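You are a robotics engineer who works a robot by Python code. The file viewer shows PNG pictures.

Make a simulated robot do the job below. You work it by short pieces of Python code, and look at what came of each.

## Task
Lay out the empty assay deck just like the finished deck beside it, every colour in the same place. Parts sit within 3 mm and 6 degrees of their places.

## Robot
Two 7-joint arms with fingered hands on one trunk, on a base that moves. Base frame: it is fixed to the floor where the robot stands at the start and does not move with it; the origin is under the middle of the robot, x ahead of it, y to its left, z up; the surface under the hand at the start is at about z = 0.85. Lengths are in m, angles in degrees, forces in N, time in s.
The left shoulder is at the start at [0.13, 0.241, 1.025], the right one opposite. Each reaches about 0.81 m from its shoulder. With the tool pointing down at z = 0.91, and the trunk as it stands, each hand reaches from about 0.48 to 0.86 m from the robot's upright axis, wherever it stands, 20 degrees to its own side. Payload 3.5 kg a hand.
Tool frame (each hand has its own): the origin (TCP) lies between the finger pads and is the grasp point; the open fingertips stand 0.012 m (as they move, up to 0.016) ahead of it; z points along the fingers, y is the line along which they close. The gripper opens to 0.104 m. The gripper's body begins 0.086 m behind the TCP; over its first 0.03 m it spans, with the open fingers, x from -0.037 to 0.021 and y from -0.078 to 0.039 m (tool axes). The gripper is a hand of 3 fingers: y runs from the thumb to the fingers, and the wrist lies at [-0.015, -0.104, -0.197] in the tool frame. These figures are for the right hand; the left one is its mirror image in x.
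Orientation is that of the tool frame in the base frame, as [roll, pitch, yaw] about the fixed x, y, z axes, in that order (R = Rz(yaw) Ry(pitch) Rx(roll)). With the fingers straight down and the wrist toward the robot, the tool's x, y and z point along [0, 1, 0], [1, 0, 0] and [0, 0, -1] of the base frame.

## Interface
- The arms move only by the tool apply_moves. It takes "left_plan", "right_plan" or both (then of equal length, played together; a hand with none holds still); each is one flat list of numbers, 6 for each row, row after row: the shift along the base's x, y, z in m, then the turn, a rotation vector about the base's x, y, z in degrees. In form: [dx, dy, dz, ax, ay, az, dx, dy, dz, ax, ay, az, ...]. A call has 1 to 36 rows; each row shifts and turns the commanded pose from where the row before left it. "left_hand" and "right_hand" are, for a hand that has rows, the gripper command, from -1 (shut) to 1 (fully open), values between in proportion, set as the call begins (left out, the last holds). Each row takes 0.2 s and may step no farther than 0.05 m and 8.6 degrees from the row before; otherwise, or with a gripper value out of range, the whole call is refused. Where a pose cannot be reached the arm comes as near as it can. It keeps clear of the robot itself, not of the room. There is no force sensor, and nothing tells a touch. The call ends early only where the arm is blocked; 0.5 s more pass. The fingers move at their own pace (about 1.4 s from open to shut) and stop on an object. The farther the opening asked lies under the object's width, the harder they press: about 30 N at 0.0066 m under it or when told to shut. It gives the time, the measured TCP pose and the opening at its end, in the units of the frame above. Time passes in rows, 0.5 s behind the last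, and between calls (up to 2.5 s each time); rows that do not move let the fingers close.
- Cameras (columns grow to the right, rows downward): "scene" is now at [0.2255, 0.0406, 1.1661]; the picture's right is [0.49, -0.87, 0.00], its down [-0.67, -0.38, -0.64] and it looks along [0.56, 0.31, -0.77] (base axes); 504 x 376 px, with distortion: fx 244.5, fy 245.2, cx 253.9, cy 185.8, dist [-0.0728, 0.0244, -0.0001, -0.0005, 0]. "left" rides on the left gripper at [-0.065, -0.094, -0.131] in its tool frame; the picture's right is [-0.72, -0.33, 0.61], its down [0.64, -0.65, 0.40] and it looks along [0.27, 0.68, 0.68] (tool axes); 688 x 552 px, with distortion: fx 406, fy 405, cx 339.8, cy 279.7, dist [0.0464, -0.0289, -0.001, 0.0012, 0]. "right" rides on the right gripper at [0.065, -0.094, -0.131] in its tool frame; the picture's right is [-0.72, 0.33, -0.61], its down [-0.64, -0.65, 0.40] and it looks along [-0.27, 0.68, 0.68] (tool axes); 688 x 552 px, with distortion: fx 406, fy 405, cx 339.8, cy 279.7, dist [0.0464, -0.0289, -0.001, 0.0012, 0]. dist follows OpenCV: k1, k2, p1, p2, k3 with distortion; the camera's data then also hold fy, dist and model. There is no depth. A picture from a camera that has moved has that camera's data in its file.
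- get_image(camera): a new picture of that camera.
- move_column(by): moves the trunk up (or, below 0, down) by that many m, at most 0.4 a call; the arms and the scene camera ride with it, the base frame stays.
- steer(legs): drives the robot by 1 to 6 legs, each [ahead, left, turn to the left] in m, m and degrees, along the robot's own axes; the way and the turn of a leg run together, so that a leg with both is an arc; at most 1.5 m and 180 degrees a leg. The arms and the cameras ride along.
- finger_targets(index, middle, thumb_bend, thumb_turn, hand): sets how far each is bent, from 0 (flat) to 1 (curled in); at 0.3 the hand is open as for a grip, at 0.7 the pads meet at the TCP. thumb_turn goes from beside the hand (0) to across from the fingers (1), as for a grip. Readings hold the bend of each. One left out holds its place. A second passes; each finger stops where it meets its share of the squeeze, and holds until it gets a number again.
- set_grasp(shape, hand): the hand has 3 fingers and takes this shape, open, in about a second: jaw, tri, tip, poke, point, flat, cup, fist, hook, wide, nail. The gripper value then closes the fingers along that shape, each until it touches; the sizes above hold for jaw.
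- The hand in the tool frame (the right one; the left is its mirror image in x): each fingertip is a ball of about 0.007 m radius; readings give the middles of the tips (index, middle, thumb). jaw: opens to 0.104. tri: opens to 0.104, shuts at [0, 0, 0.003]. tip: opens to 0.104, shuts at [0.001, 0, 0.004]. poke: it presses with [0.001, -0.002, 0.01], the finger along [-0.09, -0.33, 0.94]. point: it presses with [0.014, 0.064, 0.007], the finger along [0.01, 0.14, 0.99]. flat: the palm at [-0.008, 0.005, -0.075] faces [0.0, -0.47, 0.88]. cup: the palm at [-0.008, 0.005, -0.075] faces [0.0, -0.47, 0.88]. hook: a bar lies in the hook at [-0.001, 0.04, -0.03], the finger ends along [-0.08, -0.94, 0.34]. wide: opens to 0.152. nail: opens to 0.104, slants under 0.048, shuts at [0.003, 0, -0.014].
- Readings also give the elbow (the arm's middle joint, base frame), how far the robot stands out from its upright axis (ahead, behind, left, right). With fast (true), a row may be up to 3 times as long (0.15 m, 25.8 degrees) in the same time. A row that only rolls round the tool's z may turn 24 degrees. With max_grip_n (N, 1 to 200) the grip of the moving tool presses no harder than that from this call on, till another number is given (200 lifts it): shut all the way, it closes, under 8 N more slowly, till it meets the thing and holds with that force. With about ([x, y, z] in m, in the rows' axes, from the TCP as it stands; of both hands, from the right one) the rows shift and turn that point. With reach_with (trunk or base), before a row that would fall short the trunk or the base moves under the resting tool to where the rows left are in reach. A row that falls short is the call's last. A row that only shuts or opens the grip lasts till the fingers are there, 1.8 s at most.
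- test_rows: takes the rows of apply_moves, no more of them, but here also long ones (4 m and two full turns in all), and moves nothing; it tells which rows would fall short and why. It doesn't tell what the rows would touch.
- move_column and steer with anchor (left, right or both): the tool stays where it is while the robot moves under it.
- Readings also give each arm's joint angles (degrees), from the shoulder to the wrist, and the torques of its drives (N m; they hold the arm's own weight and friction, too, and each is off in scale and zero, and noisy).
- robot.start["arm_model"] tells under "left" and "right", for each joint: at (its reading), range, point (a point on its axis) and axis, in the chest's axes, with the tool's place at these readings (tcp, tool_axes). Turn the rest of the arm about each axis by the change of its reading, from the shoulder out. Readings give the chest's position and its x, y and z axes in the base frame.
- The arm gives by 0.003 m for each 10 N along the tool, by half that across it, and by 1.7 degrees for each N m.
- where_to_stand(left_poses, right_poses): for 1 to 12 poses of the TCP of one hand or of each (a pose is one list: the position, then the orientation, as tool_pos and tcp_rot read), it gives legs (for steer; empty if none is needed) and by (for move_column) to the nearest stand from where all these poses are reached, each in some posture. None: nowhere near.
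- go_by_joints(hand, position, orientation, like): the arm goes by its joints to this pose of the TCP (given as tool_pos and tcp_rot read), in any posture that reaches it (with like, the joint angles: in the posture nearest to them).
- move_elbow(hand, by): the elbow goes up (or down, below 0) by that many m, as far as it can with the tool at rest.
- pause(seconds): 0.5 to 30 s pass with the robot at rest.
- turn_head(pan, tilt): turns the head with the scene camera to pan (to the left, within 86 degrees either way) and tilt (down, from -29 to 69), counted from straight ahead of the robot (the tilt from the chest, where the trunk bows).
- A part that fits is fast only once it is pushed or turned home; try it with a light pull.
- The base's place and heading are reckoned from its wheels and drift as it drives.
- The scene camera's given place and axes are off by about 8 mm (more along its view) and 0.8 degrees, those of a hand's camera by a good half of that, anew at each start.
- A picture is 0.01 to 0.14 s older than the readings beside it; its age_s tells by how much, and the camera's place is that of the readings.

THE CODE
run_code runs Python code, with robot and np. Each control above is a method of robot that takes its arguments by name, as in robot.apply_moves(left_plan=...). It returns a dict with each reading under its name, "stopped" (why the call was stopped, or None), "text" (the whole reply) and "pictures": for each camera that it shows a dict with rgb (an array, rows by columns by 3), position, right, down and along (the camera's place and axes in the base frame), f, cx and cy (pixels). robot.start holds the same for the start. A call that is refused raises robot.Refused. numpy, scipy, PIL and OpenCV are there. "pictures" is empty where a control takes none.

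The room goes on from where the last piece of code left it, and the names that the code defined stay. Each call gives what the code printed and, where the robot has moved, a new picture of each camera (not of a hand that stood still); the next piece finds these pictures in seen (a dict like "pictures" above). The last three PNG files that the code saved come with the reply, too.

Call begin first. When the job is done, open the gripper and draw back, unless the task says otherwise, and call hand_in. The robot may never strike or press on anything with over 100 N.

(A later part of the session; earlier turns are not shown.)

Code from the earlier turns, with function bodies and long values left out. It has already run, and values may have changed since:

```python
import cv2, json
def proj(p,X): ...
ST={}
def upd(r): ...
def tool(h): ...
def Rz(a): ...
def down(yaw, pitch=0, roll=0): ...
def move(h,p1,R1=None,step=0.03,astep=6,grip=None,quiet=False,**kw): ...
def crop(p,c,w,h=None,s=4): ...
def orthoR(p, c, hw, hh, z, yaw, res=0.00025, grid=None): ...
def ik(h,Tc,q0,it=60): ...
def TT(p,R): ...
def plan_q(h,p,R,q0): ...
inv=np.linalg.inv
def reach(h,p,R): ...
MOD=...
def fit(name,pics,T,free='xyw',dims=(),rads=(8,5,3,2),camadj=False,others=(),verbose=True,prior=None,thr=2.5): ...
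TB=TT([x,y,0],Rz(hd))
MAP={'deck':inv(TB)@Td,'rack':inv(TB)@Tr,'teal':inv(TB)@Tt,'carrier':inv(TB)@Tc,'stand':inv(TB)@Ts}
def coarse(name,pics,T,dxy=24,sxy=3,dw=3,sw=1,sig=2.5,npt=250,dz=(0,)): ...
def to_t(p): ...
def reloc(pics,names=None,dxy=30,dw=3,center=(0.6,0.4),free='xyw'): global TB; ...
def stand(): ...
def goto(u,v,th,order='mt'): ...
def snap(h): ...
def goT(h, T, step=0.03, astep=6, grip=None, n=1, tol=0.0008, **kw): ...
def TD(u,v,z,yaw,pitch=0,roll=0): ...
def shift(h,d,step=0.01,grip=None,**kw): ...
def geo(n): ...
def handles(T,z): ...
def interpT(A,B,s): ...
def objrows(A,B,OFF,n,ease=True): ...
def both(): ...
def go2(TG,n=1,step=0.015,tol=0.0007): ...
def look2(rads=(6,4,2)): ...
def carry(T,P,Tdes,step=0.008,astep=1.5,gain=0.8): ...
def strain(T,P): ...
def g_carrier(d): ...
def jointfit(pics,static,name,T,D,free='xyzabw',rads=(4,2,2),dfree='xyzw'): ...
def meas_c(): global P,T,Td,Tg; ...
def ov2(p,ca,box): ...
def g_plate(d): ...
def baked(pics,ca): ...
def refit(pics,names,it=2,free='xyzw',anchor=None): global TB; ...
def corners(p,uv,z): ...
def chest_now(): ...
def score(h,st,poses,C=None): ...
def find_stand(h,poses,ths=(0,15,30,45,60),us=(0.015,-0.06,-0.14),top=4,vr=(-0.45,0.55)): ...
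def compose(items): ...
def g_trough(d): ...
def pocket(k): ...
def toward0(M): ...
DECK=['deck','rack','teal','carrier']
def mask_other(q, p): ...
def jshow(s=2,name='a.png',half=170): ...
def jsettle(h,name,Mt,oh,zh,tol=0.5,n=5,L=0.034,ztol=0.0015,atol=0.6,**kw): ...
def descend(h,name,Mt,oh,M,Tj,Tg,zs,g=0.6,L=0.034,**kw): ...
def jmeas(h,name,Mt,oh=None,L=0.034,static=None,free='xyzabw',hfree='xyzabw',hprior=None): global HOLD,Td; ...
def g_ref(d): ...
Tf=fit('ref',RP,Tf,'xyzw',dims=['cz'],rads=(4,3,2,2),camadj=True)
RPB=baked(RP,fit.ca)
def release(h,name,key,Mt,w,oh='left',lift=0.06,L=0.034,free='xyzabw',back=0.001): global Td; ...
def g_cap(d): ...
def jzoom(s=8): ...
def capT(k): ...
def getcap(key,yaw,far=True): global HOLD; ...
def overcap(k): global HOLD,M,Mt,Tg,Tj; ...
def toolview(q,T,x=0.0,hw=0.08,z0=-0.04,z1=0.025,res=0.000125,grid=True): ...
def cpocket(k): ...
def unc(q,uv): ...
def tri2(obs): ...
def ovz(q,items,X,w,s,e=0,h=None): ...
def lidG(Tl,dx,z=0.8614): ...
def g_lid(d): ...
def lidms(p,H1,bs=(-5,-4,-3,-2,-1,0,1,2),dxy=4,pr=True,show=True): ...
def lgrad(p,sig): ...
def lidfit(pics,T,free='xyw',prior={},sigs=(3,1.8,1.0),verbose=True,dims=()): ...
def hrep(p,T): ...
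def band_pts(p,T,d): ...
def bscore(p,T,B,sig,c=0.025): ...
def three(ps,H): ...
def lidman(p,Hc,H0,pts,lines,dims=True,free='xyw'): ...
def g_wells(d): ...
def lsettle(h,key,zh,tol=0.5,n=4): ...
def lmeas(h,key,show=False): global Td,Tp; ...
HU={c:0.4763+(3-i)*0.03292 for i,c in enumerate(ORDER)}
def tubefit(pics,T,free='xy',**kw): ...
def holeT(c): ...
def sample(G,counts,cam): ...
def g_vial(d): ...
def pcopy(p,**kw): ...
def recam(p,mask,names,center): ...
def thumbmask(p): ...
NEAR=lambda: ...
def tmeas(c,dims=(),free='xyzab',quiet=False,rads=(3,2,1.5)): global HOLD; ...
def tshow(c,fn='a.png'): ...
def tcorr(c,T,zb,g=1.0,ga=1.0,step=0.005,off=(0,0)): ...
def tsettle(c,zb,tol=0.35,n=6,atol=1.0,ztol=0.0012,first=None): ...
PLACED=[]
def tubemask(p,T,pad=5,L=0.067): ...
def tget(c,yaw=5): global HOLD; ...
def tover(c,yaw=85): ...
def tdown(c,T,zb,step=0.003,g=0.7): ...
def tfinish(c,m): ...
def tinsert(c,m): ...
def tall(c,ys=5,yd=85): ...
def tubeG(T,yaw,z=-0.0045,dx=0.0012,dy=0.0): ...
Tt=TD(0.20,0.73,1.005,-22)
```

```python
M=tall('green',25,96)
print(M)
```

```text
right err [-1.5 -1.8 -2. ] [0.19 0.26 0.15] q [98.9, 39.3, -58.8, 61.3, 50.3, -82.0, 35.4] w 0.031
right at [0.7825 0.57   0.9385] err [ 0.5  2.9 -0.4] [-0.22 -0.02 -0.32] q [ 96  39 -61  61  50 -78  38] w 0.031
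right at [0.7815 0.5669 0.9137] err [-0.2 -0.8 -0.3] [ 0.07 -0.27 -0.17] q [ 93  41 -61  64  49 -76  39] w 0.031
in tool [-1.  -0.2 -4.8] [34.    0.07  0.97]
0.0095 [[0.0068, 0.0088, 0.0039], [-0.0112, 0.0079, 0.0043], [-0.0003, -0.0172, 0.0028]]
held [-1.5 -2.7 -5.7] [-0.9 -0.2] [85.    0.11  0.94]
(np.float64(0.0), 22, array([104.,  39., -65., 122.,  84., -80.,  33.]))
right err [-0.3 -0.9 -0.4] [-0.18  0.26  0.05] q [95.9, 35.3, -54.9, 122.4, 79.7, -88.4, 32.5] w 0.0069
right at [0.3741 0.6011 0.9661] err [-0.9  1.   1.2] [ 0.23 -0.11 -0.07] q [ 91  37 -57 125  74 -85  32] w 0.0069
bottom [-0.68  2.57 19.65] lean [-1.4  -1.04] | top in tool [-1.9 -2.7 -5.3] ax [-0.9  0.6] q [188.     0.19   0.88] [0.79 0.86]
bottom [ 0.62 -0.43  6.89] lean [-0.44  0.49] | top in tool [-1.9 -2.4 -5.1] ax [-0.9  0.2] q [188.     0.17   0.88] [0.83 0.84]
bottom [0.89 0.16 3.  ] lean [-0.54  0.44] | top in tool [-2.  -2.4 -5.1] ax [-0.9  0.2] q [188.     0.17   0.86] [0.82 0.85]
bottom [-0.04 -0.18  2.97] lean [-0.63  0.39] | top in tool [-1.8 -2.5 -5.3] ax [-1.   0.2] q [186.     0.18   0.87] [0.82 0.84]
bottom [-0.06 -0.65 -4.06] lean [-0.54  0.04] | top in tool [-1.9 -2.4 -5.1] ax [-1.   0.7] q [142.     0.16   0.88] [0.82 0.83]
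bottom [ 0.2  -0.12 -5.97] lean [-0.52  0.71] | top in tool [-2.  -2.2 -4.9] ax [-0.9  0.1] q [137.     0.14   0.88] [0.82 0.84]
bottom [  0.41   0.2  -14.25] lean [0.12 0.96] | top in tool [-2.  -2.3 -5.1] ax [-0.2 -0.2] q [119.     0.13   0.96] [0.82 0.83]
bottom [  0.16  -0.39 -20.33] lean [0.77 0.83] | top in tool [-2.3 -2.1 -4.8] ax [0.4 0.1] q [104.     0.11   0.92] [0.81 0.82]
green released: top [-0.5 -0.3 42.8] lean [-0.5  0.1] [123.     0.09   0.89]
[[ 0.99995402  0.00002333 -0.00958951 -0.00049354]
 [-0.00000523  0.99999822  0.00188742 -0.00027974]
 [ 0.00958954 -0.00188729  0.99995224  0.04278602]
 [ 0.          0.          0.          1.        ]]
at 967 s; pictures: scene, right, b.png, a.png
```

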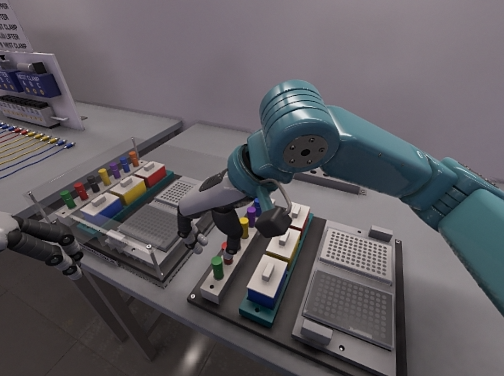

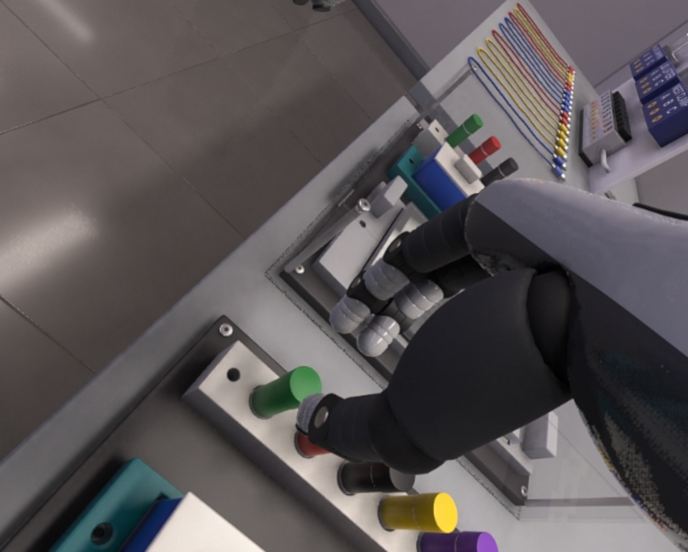

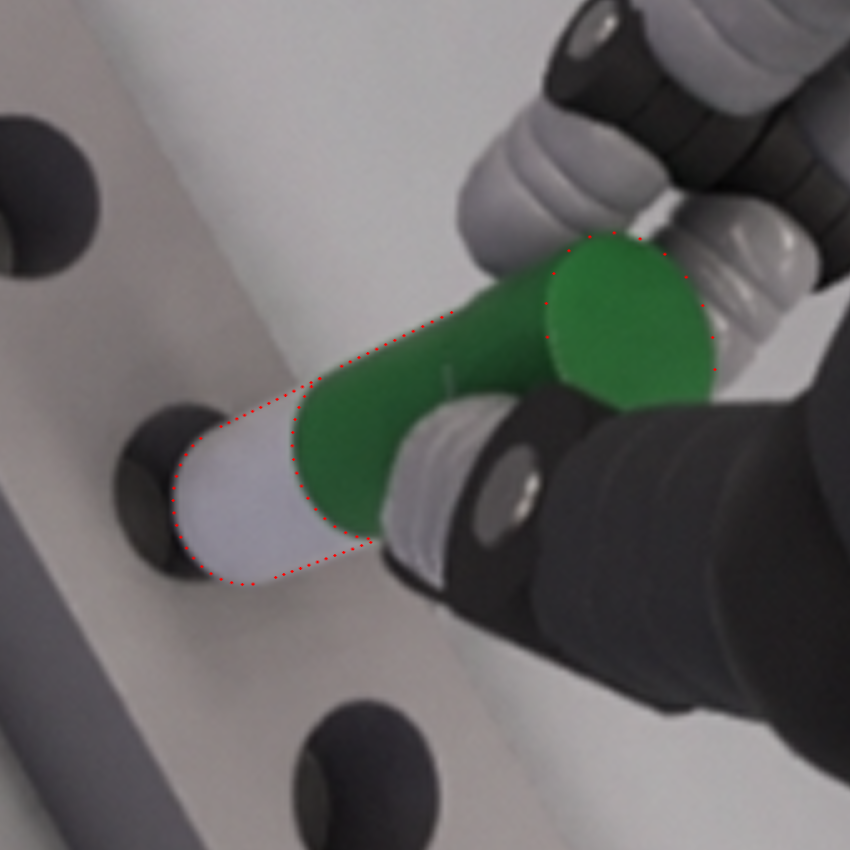

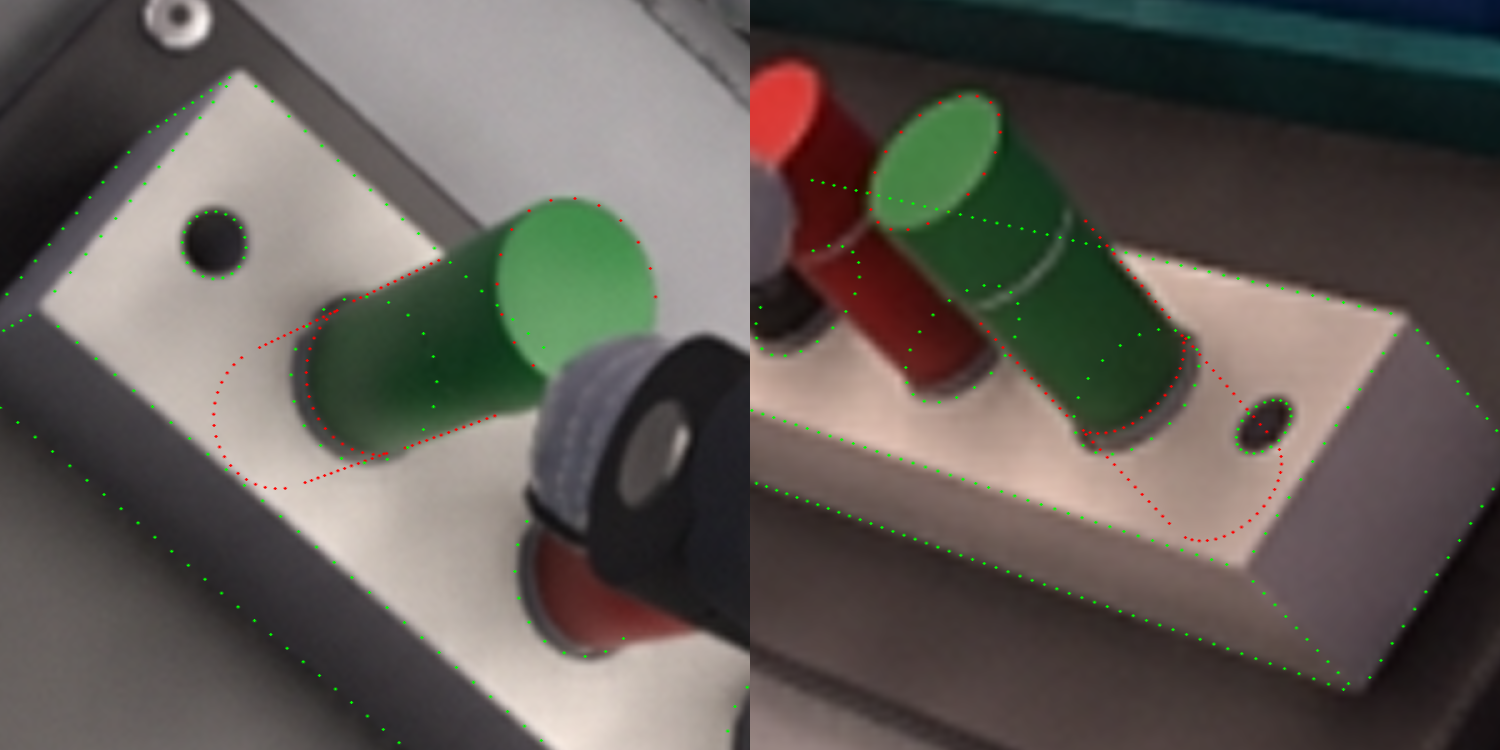

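```python
import inspect
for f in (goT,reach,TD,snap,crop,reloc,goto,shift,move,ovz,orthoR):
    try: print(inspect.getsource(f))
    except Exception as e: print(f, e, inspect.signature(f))
print(stand())
print(PLACED if not isinstance(PLACED,dict) else list(PLACED.keys()))
print(DECK)
print(type(RPB), len(RPB))
```

```text
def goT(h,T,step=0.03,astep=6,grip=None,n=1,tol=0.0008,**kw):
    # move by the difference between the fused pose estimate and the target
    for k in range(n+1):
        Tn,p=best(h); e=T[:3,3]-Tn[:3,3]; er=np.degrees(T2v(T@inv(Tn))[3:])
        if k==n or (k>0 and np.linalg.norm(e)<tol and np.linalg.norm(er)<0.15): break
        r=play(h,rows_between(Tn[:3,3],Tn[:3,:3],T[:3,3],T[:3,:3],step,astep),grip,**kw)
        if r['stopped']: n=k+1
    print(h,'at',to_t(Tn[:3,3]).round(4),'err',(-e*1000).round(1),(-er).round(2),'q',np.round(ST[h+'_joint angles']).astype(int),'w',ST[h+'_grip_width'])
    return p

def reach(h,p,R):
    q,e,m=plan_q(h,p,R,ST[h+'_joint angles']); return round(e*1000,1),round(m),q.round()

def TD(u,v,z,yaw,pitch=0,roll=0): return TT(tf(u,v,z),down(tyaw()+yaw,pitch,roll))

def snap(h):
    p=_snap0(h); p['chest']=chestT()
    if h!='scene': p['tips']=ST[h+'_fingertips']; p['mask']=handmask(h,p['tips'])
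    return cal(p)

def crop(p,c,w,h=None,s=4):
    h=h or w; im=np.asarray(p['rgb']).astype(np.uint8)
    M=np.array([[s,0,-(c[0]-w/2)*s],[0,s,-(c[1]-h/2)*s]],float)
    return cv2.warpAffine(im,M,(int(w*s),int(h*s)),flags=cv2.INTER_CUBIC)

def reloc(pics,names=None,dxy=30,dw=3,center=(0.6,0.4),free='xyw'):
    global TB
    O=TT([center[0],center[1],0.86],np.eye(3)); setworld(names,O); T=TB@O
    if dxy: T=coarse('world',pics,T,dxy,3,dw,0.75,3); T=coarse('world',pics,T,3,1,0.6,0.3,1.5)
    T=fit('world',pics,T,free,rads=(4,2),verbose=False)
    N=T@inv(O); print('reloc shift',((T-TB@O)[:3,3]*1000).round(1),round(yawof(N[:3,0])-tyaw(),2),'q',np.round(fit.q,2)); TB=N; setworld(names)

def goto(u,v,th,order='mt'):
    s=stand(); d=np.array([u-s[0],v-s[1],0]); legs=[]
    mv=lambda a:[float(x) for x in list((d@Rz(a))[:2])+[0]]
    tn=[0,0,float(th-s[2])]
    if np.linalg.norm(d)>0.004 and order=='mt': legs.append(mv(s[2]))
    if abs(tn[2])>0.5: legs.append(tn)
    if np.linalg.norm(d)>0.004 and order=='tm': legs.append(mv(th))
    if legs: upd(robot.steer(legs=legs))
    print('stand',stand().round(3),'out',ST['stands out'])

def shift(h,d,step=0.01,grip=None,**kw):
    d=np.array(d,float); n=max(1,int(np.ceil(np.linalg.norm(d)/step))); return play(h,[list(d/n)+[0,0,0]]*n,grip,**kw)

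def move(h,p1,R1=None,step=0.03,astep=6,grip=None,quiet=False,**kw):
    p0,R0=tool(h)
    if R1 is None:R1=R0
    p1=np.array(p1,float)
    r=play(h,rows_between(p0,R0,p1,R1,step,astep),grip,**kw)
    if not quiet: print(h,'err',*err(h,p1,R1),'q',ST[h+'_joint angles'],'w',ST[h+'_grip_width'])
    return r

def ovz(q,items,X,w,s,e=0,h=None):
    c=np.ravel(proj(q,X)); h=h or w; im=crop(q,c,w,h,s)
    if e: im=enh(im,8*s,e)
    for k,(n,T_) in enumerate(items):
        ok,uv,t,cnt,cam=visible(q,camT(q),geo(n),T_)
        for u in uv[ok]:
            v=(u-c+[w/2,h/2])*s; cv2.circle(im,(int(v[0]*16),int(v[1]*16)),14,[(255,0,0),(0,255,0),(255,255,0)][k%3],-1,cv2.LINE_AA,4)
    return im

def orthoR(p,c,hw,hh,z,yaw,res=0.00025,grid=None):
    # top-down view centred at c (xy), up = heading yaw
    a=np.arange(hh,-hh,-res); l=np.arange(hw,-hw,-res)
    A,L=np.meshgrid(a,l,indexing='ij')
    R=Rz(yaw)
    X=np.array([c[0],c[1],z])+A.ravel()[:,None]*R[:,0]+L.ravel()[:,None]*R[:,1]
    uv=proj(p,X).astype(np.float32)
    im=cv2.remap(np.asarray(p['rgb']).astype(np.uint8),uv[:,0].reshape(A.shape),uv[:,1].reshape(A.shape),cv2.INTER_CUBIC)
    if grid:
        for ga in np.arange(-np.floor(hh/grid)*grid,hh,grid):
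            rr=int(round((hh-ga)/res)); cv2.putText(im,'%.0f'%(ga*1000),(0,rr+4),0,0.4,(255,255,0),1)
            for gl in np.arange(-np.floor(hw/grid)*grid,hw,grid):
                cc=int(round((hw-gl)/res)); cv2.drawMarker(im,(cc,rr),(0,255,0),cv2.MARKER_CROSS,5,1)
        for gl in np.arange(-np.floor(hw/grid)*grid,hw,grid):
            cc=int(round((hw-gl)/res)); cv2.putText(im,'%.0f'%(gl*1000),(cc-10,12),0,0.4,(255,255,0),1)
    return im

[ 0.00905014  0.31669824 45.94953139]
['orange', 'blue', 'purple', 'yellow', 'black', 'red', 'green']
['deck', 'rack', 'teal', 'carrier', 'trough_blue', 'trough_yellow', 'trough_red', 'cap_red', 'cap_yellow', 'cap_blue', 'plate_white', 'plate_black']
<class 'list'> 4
at 967 s; pictures: none, as the robot has not moved
```

```python
shift('right',[0,0,0.06],0.02)
print(to_t(tool('right')[0]))
for cand in [(0.40,0.17,0.96,62),(0.53,0.41,0.93,68),(0.42,0.22,0.93,55),(0.44,0.25,0.92,55),(0.44,0.27,0.92,50),(0.46,0.28,0.91,60)]:
    T=TD(*cand); print(cand,reach('right',T[:3,3],T[:3,:3]))
    cam=T@np.array([0.065,-0.094,-0.131,1]); al=T[:3,:3]@np.array([-0.27,0.68,0.68])
    print('   cam',to_t(cam[:3]).round(3),'along',(TB[:3,:3].T@al).round(2))
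print(MAP.keys())
for n in ['plate_white','plate_black','carrier']:
    print(n,MAP[n][:3,3].round(4) if hasattr(MAP[n],'shape') else MAP[n])
```

```text
[0.37612481 0.59776272 1.0218    ]
(0.4, 0.17, 0.96, 62) (np.float64(31.4), 0, array([ 147.,  147.,  -66.,  144.,  122., -108.,   -6.]))
   cam [0.298 0.118 1.091] along [ 0.56  0.47 -0.68]
(0.53, 0.41, 0.93, 68) (np.float64(0.0), 8, array([ 69.,  92., -45., 136.,  82., -63.,  27.]))
   cam [0.435 0.347 1.061] along [ 0.51  0.53 -0.68]
(0.42, 0.22, 0.93, 55) (np.float64(84.0), 0, array([141., 147., -79., 144., 105., -93.,   3.]))
   cam [0.313 0.18  1.061] along [ 0.61  0.4  -0.68]
(0.44, 0.25, 0.92, 55) (np.float64(111.6), 0, array([124., 145., -84., 144.,  97., -74.,   7.]))
   cam [0.333 0.21  1.051] along [ 0.61  0.4  -0.68]
(0.44, 0.27, 0.92, 50) (np.float64(142.9), 0, array([120., 142., -83., 144.,  91., -72.,  19.]))
   cam [0.33  0.24  1.051] along [ 0.64  0.35 -0.68]
(0.46, 0.28, 0.91, 60) (np.float64(103.5), 0, array([100., 135., -79., 144.,  92., -54.,  10.]))
   cam [0.357 0.231 1.041] along [ 0.57  0.45 -0.68]
dict_keys(['deck', 'stand', 'rack', 'teal', 'carrier', 'trough_blue', 'trough_yellow', 'trough_red', 'cap_red', 'cap_yellow', 'cap_blue', 'plate_white', 'plate_black', 'tube_orange', 'tube_blue', 'tube_purple', 'tube_yellow', 'tube_black', 'tube_red', 'tube_green'])
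plate_white [0.5314 0.3871 0.8704]
plate_black [0.4214 0.3863 0.8702]
carrier [0.4765 0.3866 0.8623]
at 968 s; pictures: scene, right
```

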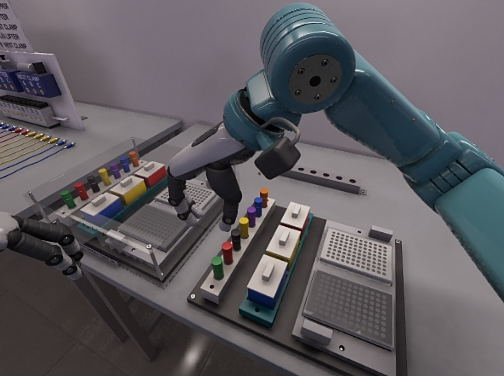

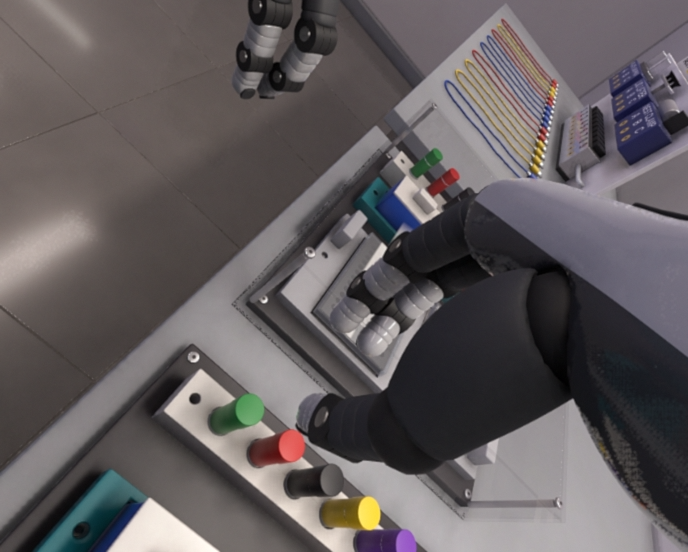

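```python
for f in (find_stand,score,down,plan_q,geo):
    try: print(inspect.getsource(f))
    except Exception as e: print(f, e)
for cand in [(0.46,0.22,0.92,60,0),(0.46,0.22,0.92,60,20),(0.46,0.22,0.92,60,-20)]:
    T=TD(*cand)
    cam=T@np.array([0.065,-0.094,-0.131,1]); al=T[:3,:3]@np.array([-0.27,0.68,0.68])
    print(cand,'   cam',to_t(cam[:3]).round(3),'along',(TB[:3,:3].T@al).round(2))
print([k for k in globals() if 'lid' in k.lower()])
```

```text
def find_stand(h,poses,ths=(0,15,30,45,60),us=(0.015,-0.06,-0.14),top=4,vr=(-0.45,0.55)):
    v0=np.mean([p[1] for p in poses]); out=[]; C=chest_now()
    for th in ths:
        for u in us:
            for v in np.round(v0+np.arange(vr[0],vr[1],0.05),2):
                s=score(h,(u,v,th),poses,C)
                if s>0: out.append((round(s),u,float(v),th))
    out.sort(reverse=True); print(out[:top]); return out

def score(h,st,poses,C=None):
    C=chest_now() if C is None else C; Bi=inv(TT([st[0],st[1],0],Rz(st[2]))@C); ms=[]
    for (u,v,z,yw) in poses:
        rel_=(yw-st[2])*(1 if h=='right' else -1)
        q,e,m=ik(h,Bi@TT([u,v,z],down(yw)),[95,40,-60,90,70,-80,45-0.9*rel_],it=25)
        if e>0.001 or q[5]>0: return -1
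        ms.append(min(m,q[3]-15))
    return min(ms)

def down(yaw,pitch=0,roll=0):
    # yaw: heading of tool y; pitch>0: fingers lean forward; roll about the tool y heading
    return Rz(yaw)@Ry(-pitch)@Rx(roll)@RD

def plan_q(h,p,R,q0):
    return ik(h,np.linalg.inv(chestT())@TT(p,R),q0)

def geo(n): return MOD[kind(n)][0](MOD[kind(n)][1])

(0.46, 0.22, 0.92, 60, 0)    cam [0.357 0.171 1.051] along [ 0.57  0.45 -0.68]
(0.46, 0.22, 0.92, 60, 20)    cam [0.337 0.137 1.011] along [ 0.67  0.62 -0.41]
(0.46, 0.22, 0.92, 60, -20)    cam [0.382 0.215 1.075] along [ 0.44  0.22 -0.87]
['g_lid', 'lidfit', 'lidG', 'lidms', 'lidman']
at 968 s; pictures: none, as the robot has not moved
```

```python
def score2(h,st,poses,C=None):
    C=chest_now() if C is None else C; Bi=inv(TT([st[0],st[1],0],Rz(st[2]))@C); ms=[]
    for (u,v,z,yw,pt) in poses:
        rel_=(yw-st[2])*(1 if h=='right' else -1)
        q,e,m=ik(h,Bi@TT([u,v,z],down(yw,pt)),[95,40,-60,90,70,-80,45-0.9*rel_],it=25)
        if e>0.001 or q[5]>0: return -1
        ms.append(min(m,q[3]-15))
    return min(ms)
poses=[(0.585,0.23,0.905,50,20),(0.585,0.23,1.03,50,0)]
out=[]
C=chest_now()
for th in (0,15,30,45):
    for u in (0.009,-0.06,-0.14):
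        for v in np.arange(-0.1,0.5,0.05):
            s=score2('right',(u,v,th),poses,C)
            if s>0: out.append((round(s),u,round(float(v),2),th))
out.sort(reverse=True); print(out[:14])
T=TD(0.20,0.73,1.06,-22); print(reach('left',T[:3,3],T[:3,:3]))
goT('left',T)
print(ST['stands out'])
```

```text
[(36, -0.06, 0.25, 0), (36, -0.06, -0.05, 30), (36, -0.14, 0.2, 15), (36, -0.14, 0.05, 30), (35, -0.06, 0.1, 15), (35, -0.14, 0.25, 15), (35, -0.14, 0.1, 30), (35, -0.14, -0.05, 45), (34, 0.009, 0.2, 0), (34, -0.06, 0.3, 0), (34, -0.06, 0.15, 15), (34, -0.14, 0.3, 45), (33, 0.009, 0.25, 0), (33, 0.009, 0.05, 15)]
(np.float64(0.1), 26, array([120.,  56., -72., 118., 114., -75.,   0.]))
left at [0.1981 0.73   1.0587] err [-1.9 -0.4 -1.3] [ 0.01  0.33 -0.02] q [119  56 -72 118 113 -76   0] w 0.0903
[0.514, 0.24, 0.546, 0.466]
at 969 s; pictures: scene, left
```

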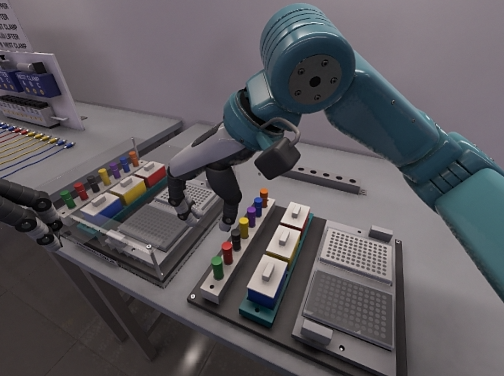

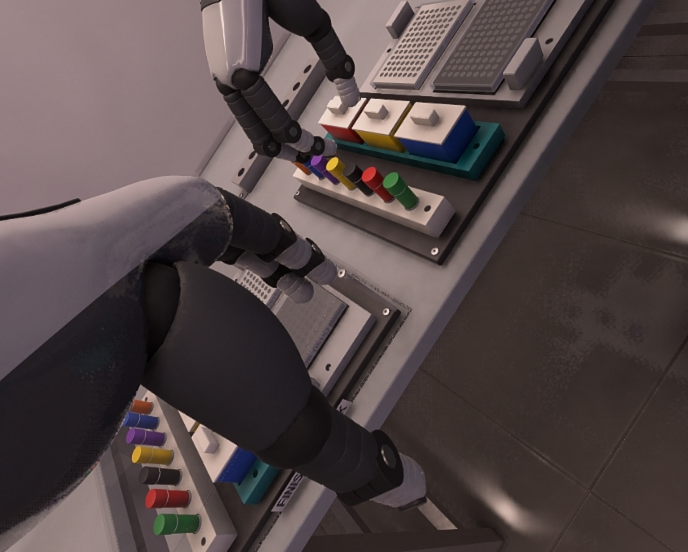

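```python
goto(0.0,0.25,0,order='tm')
upd(robot.turn_head(pan=22,tilt=36))
pics=[snap('scene'),snap('right'),snap('left')]
reloc(pics,DECK+['stand'])
print(stand(), to_t(tool('right')[0]), to_t(tool('left')[0]))
```

```text
stand [-0.001  0.246  0.25 ] out [0.514, 0.24, 0.545, 0.466]
reloc shift [-0.6  3.3  0. ] 0.67 q [8912.      0.56    0.59]
[-0.00235818  0.2496345  -0.42393765] [0.454845   0.18166018 1.0209    ] [0.42768043 0.4002693  1.0589    ]
at 974 s; pictures: scene, right, left
```

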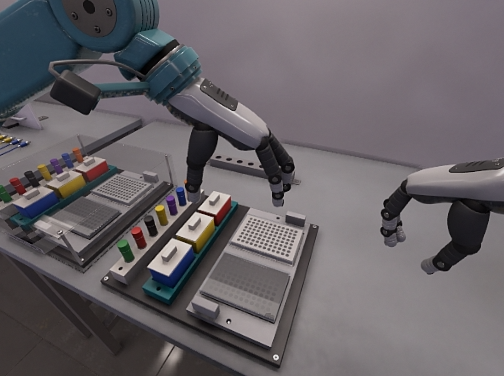

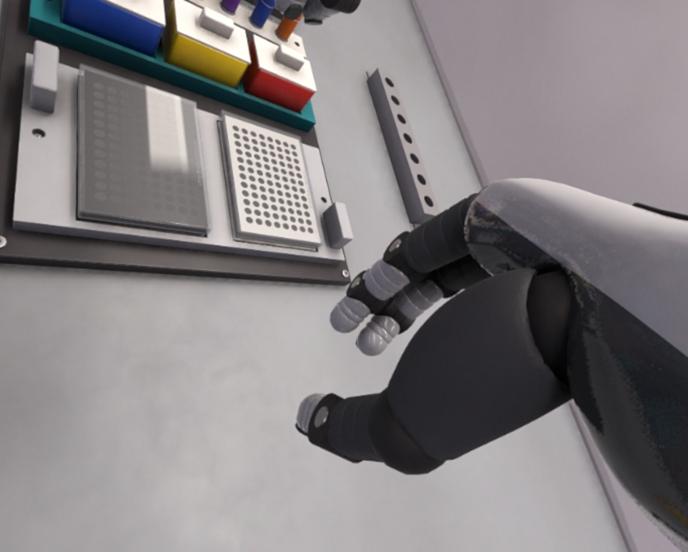

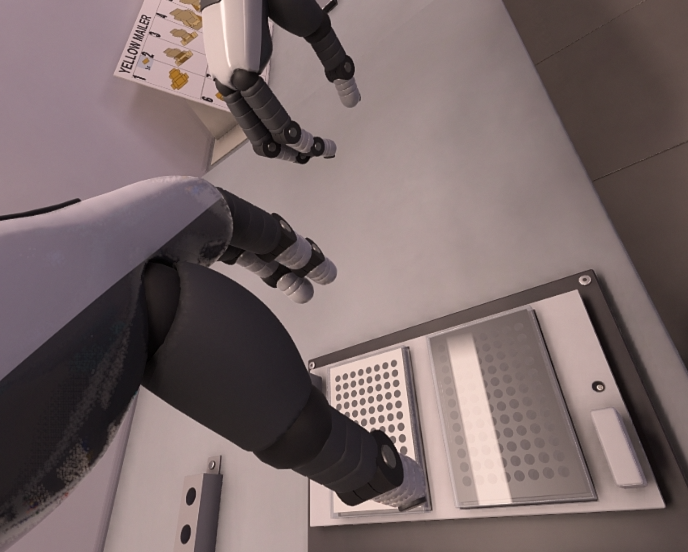

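```python
T1=TD(0.555,0.235,1.0,62,25); T2=TD(0.555,0.235,0.905,62,28)
print(reach('right',T1[:3,3],T1[:3,:3]),reach('right',T2[:3,3],T2[:3,:3]))
if reach('right',T1[:3,3],T1[:3,:3])[0]<1 and reach('right',T2[:3,3],T2[:3,:3])[0]<1:
    goT('right',T1); goT('right',T2,step=0.02)
    pv=snap('right')
    from PIL import Image
    im=crop(pv,(200,200),400,400,4)
    Image.fromarray(im).save('a.png')
```

```text
(np.float64(0.0), 37, array([ 83.,  34., -52., 107.,  77., -57.,   3.])) (np.float64(0.1), 36, array([ 70.,  37., -56., 108.,  71., -43.,  -4.]))
right at [0.5551 0.2357 1.0013] err [0.  0.7 1.3] [ 0.02 -0.19 -0.14] q [ 81  33 -50 107  75 -59   2] w 0.0316
right at [0.5561 0.233  0.9046] err [ 1.5 -1.8 -0.4] [-0.03  0.11 -0.04] q [ 67  35 -52 108  70 -46  -6] w 0.0316
at 977 s; pictures: scene, right, a.png
```

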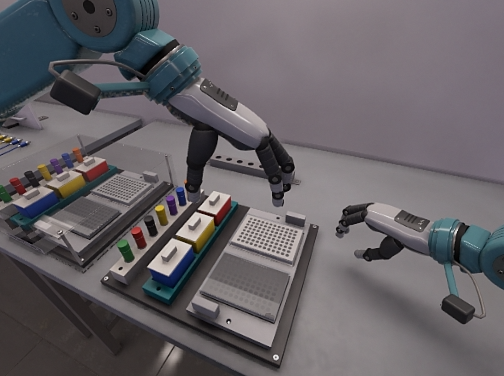

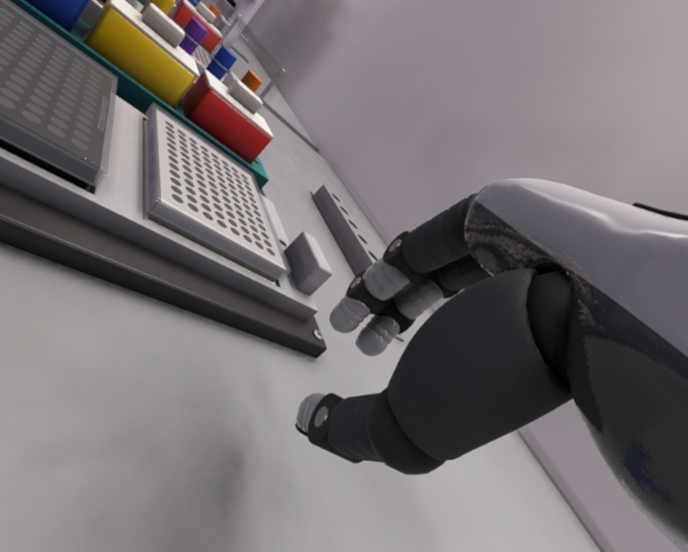

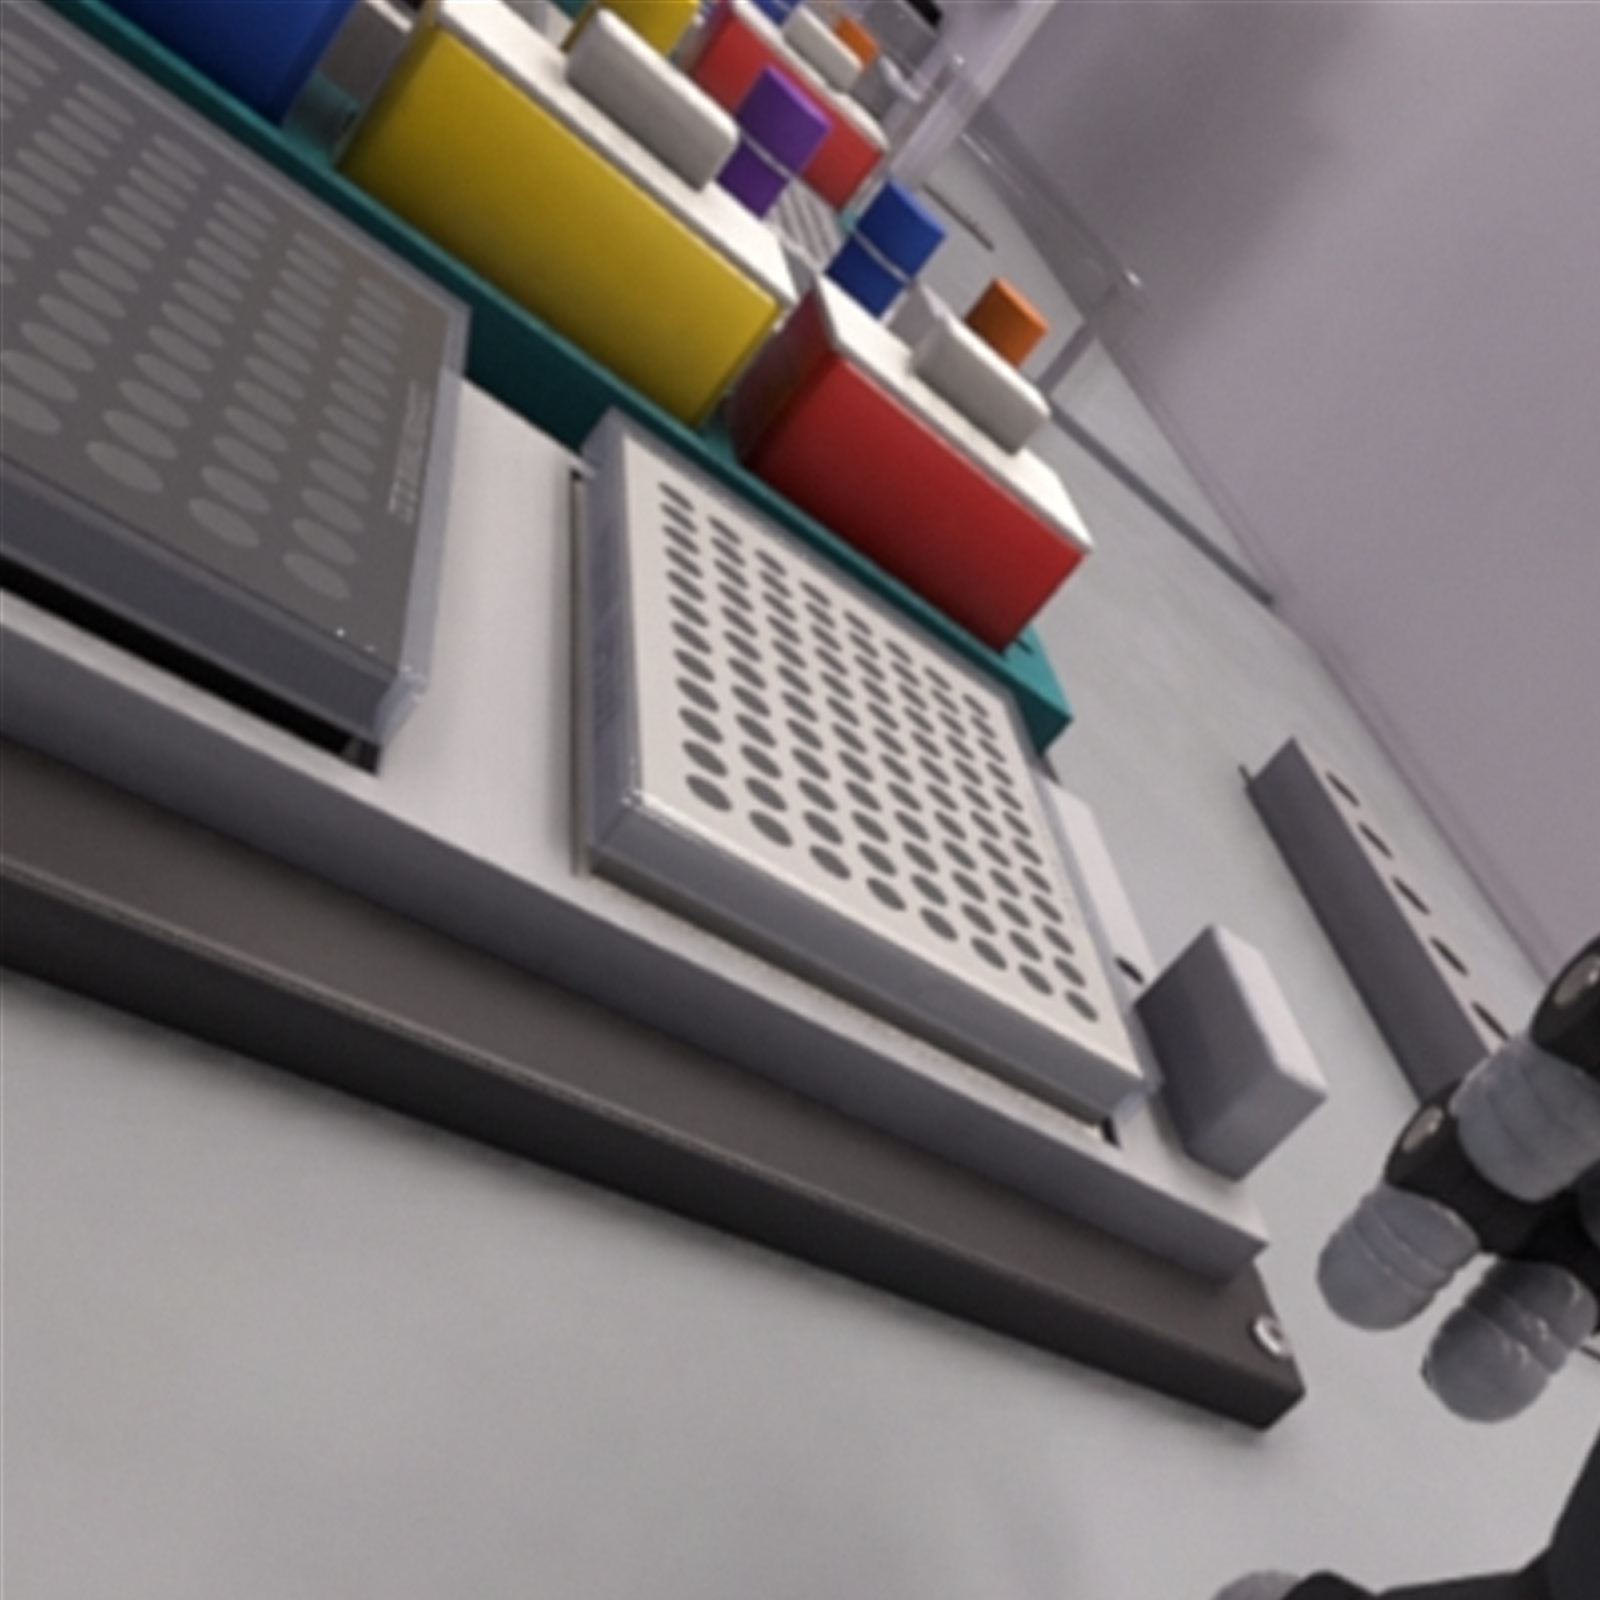

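```python
T3=TD(0.50,0.235,0.905,78,28)
print(reach('right',T3[:3,3],T3[:3,:3]))
if reach('right',T3[:3,3],T3[:3,:3])[0]<1:
    goT('right',T3,step=0.02)
pv=snap('right')
print(MOD['lid'][1] if 'lid' in MOD else MOD.keys())
Tc=fit('carrier',[pv],TB@MAP['carrier'],'xyz',rads=(4,2),verbose=False); print(((inv(TB)@Tc)[:3,3]-MAP['carrier'][:3,3])*1000,fit.q)
def sideview(p,Tc,y,x0=-0.14,x1=0.14,z0=-0.02,z1=0.05,res=0.00015):
    xs=np.arange(x0,x1,res); zs=np.arange(z1,z0,-res); Z,X=np.meshgrid(zs,xs,indexing='ij')
    P=np.stack([X.ravel(),np.full(X.size,y),Z.ravel(),np.ones(X.size)],1)@Tc.T
    uv=proj(p,P[:,:3]).astype(np.float32)
    im=cv2.remap(np.asarray(p['rgb']).astype(np.uint8),uv[:,0].reshape(X.shape),uv[:,1].reshape(X.shape),cv2.INTER_CUBIC)
    for z in np.arange(np.ceil(z0/0.005)*0.005,z1,0.005):
        r=int(round((z1-z)/res))
        for c in range(0,im.shape[1],25): cv2.circle(im,(c,r),1,(0,255,0),-1)
        cv2.putText(im,'%.0f'%(z*1000),(0,r+4),0,0.45,(255,255,0),1)
    return im
print(Tc[:3,:3].round(2),TB[:3,:3].round(2))
Tcv=TT(Tc[:3,3],TB[:3,:3])
Image.fromarray(sideview(pv,Tcv,-0.066)).save('a.png')
```

```text
(np.float64(0.0), 34, array([ 67.,  39., -53., 110.,  91., -49., -26.]))
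right at [0.4986 0.2361 0.9046] err [-1.6  0.8 -0.4] [ 0.02 -0.3   0.33] q [ 67  38 -52 110  91 -50 -26] w 0.0316
{'L': 128.8, 'W': 86.4, 'H': 9.2, 't': 1.0}
[ 0.1585034   2.08618707 -0.99016221] (765, np.float64(0.47547079243781315), np.float64(0.6509803921568628))
[[-0.98  0.19  0.  ]
 [-0.19 -0.98  0.  ]
 [ 0.    0.    1.  ]] [[ 0.98 -0.19  0.  ]
 [ 0.19  0.98  0.  ]
 [ 0.    0.    1.  ]]
at 978 s; pictures: scene, right, a.png
```

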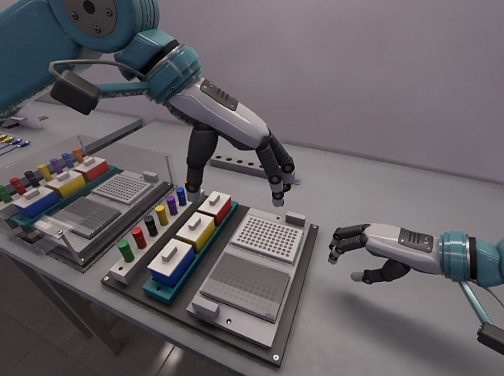

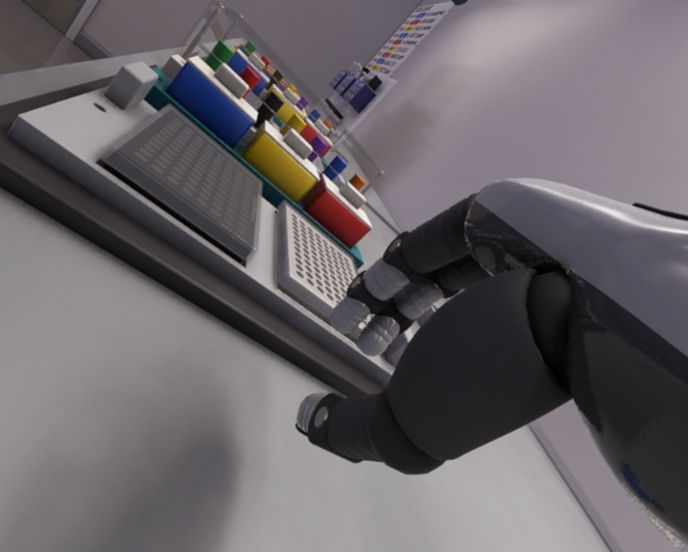

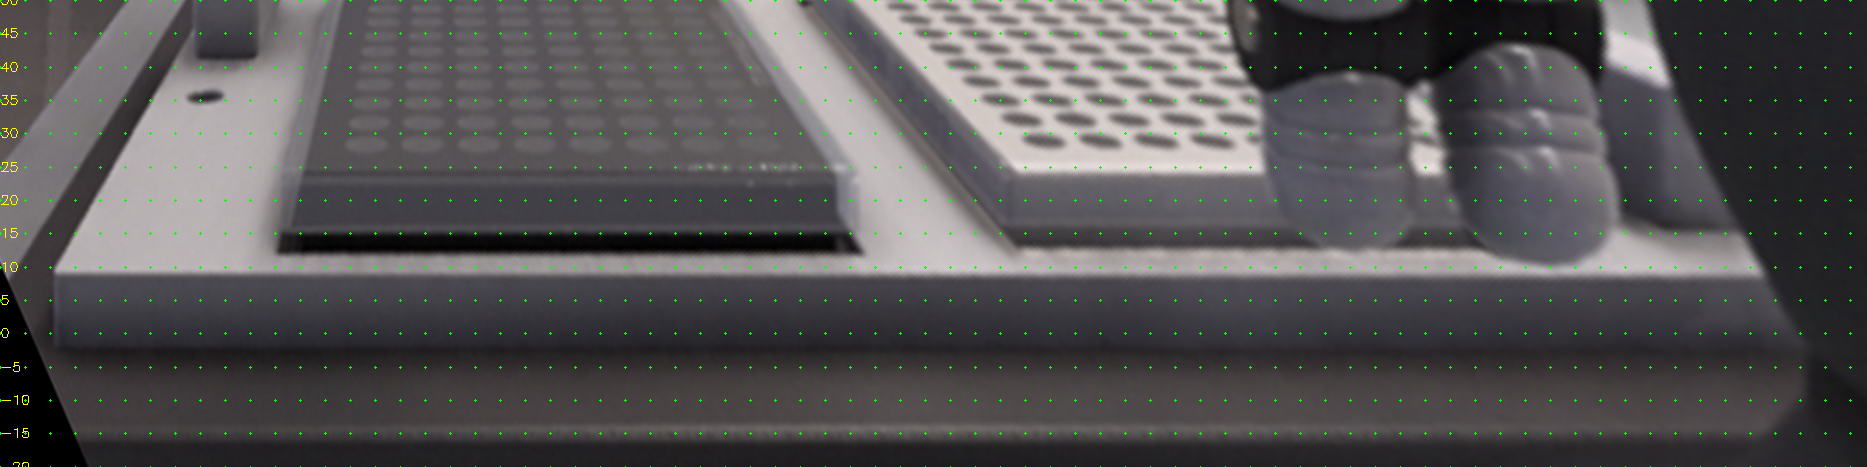

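```python
goT('right',TD(0.50,0.20,1.0,70,20))
T=TD(0.48,0.05,1.05,20,0); print(reach('right',T[:3,3],T[:3,:3])); goT('right',T,grip=1.0)
print(Tf.round(4)); print(MAP['deck'].round(4))
for cand in [(0.56,0.66,1.08,-35),(0.52,0.70,1.08,-45),(0.50,0.68,1.05,-30),(0.55,0.62,1.05,-20)]:
    T=TD(*cand); cam=T@np.array([-0.065,-0.094,-0.131,1]); al=T[:3,:3]@np.array([0.27,0.68,0.68])
    print(cand,reach('left',T[:3,3],T[:3,:3]),'cam',to_t(cam[:3]).round(3),'along',(TB[:3,:3].T@al).round(2))
```

```text
right at [0.5005 0.1997 1.0006] err [ 0.5 -0.2  0.6] [ 0.13  0.34 -0.51] q [ 83  41 -49 114  88 -64  -3] w 0.0316
(np.float64(0.0), 21, array([116.,  58., -68., 123.,  86., -87.,  46.]))
right at [0.4804 0.0505 1.05  ] err [0.3 0.6 0. ] [0.17 0.21 0.51] q [102  53 -51 122  82 -96  44] w 0.0959
[[ 0.9825 -0.1864  0.      0.2947]
 [ 0.1864  0.9825  0.      0.9161]
 [ 0.      0.      1.      0.8598]
 [ 0.      0.      0.      1.    ]]
[[ 1.     -0.0029  0.      0.4765]
 [ 0.0029  1.      0.      0.4679]
 [ 0.      0.      1.      0.8606]
 [ 0.      0.      0.      1.    ]]
(0.56, 0.66, 1.08, -35) (np.float64(0.0), 29, array([122.,  66., -76.,  77., 104., -86., -19.])) cam [0.446 0.661 1.211] along [ 0.71 -0.17 -0.68]
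(0.52, 0.7, 1.08, -45) (np.float64(0.0), 22, array([123.,  71., -77.,  74., 111., -93., -34.])) cam [0.408 0.721 1.211] along [ 0.67 -0.29 -0.68]
(0.5, 0.68, 1.05, -30) (np.float64(0.0), 32, array([117.,  81., -72.,  95., 103., -83., -12.])) cam [0.386 0.671 1.181] along [ 0.72 -0.11 -0.68]
(0.55, 0.62, 1.05, -20) (np.float64(0.0), 36, array([118.,  70., -77.,  97.,  93., -79.,   9.])) cam [0.439 0.591 1.181] along [ 0.73  0.02 -0.68]
at 982 s; pictures: scene, right
```

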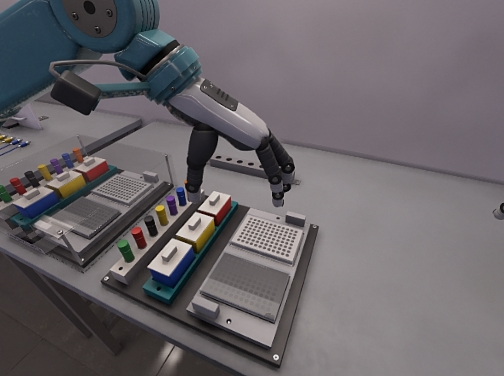

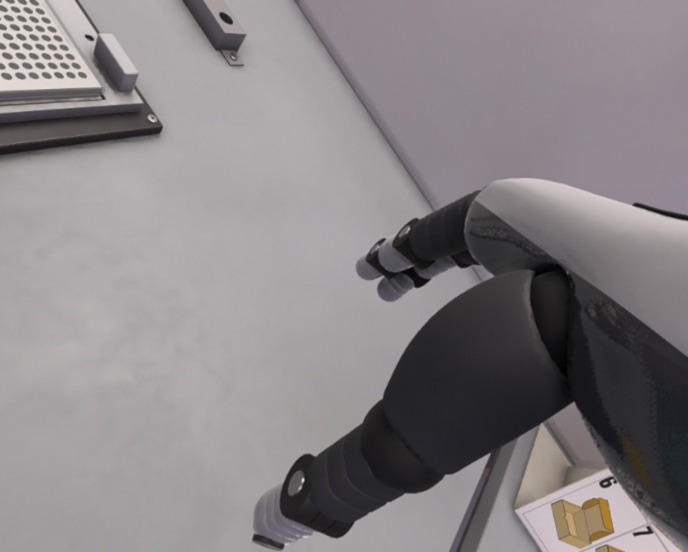

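```python
print((inv(TB)@Tf).round(4))
T=TD(0.37,0.66,1.10,-38); print(reach('left',T[:3,3],T[:3,:3]))
if reach('left',T[:3,3],T[:3,:3])[0]<1:
    goT('left',T,grip=1.0)
upd(robot.turn_head(pan=32,tilt=45))
FA=[snap('scene'),snap('left')]
```

```text
[[ 1.      0.0032  0.      0.4909]
 [-0.0032  1.      0.      0.8764]
 [ 0.      0.      1.      0.8598]
 [ 0.      0.      0.      1.    ]]
(np.float64(0.0), 18, array([117.,  93., -56., 111., 117., -97.,  -9.]))
left at [0.3689 0.6594 1.0999] err [-0.9 -0.8 -0.1] [-0.14 -0.23  0.2 ] q [120  94 -59 111 117 -97  -9] w 0.0985
at 990 s; pictures: scene, left
```

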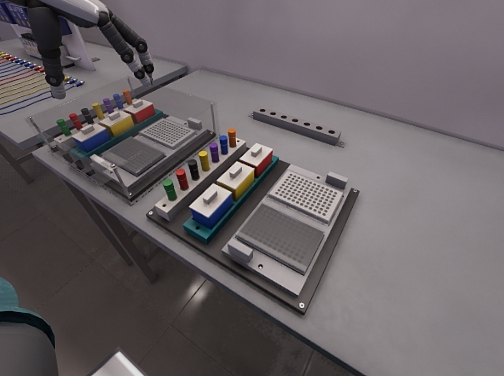

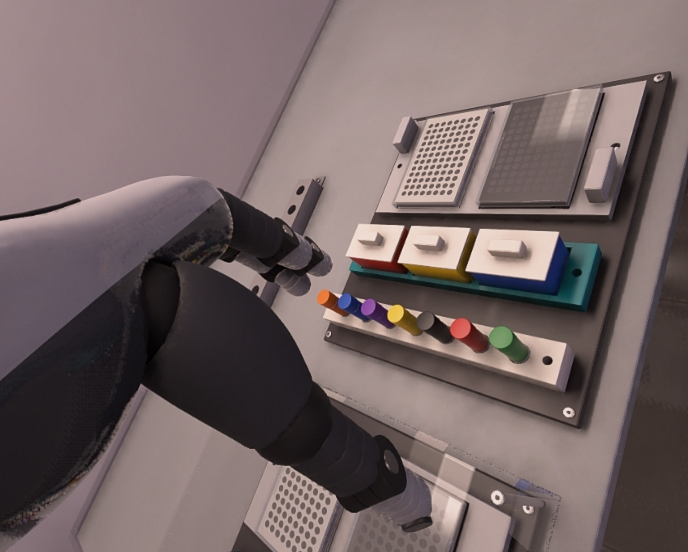

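```python
s=stand(); goto(s[0],s[1]+0.40,s[2])
FB=[snap('scene'),snap('left')]
TdA=fit('deck',FA,TB@MAP['deck'],'xyw',rads=(4,2),verbose=False); print(fit.q)
T0=TT(TdA[:3,3]+TB[:3,:3]@np.array([0,0.40,0]),TdA[:3,:3])
T0=coarse('deck',FB,T0,21,3,2.25,0.75,3)
TdB=fit('deck',FB,T0,'xyw',rads=(4,2),verbose=False); print(fit.q)
print((inv(TdA)@TdB).round(4))
a=crop(FA[1],(495,250),380,380,2.5); b=crop(FB[1],(495,250),380,380,2.5)
Image.fromarray(np.hstack([a,b])).save('a.png')
a=crop(FA[0],(255,215),230,230,4); b=crop(FB[0],(255,215),230,230,4)
Image.fromarray(np.hstack([a,b])).save('b.png')
```

```text
stand [-0.003  0.666 -0.424] out [0.563, 0.24, 0.602, 0.543]
(1360, np.float64(0.7227311734179591), np.float64(0.48676470588235293))
(1383, np.float64(0.5929995003514812), np.float64(0.586406362979031))
[[ 1.      0.0019  0.      0.0116]
 [-0.0019  1.      0.      0.4048]
 [ 0.      0.      1.      0.    ]
 [ 0.      0.      0.      1.    ]]
at 995 s; pictures: scene, right, left, a.png, b.png
```

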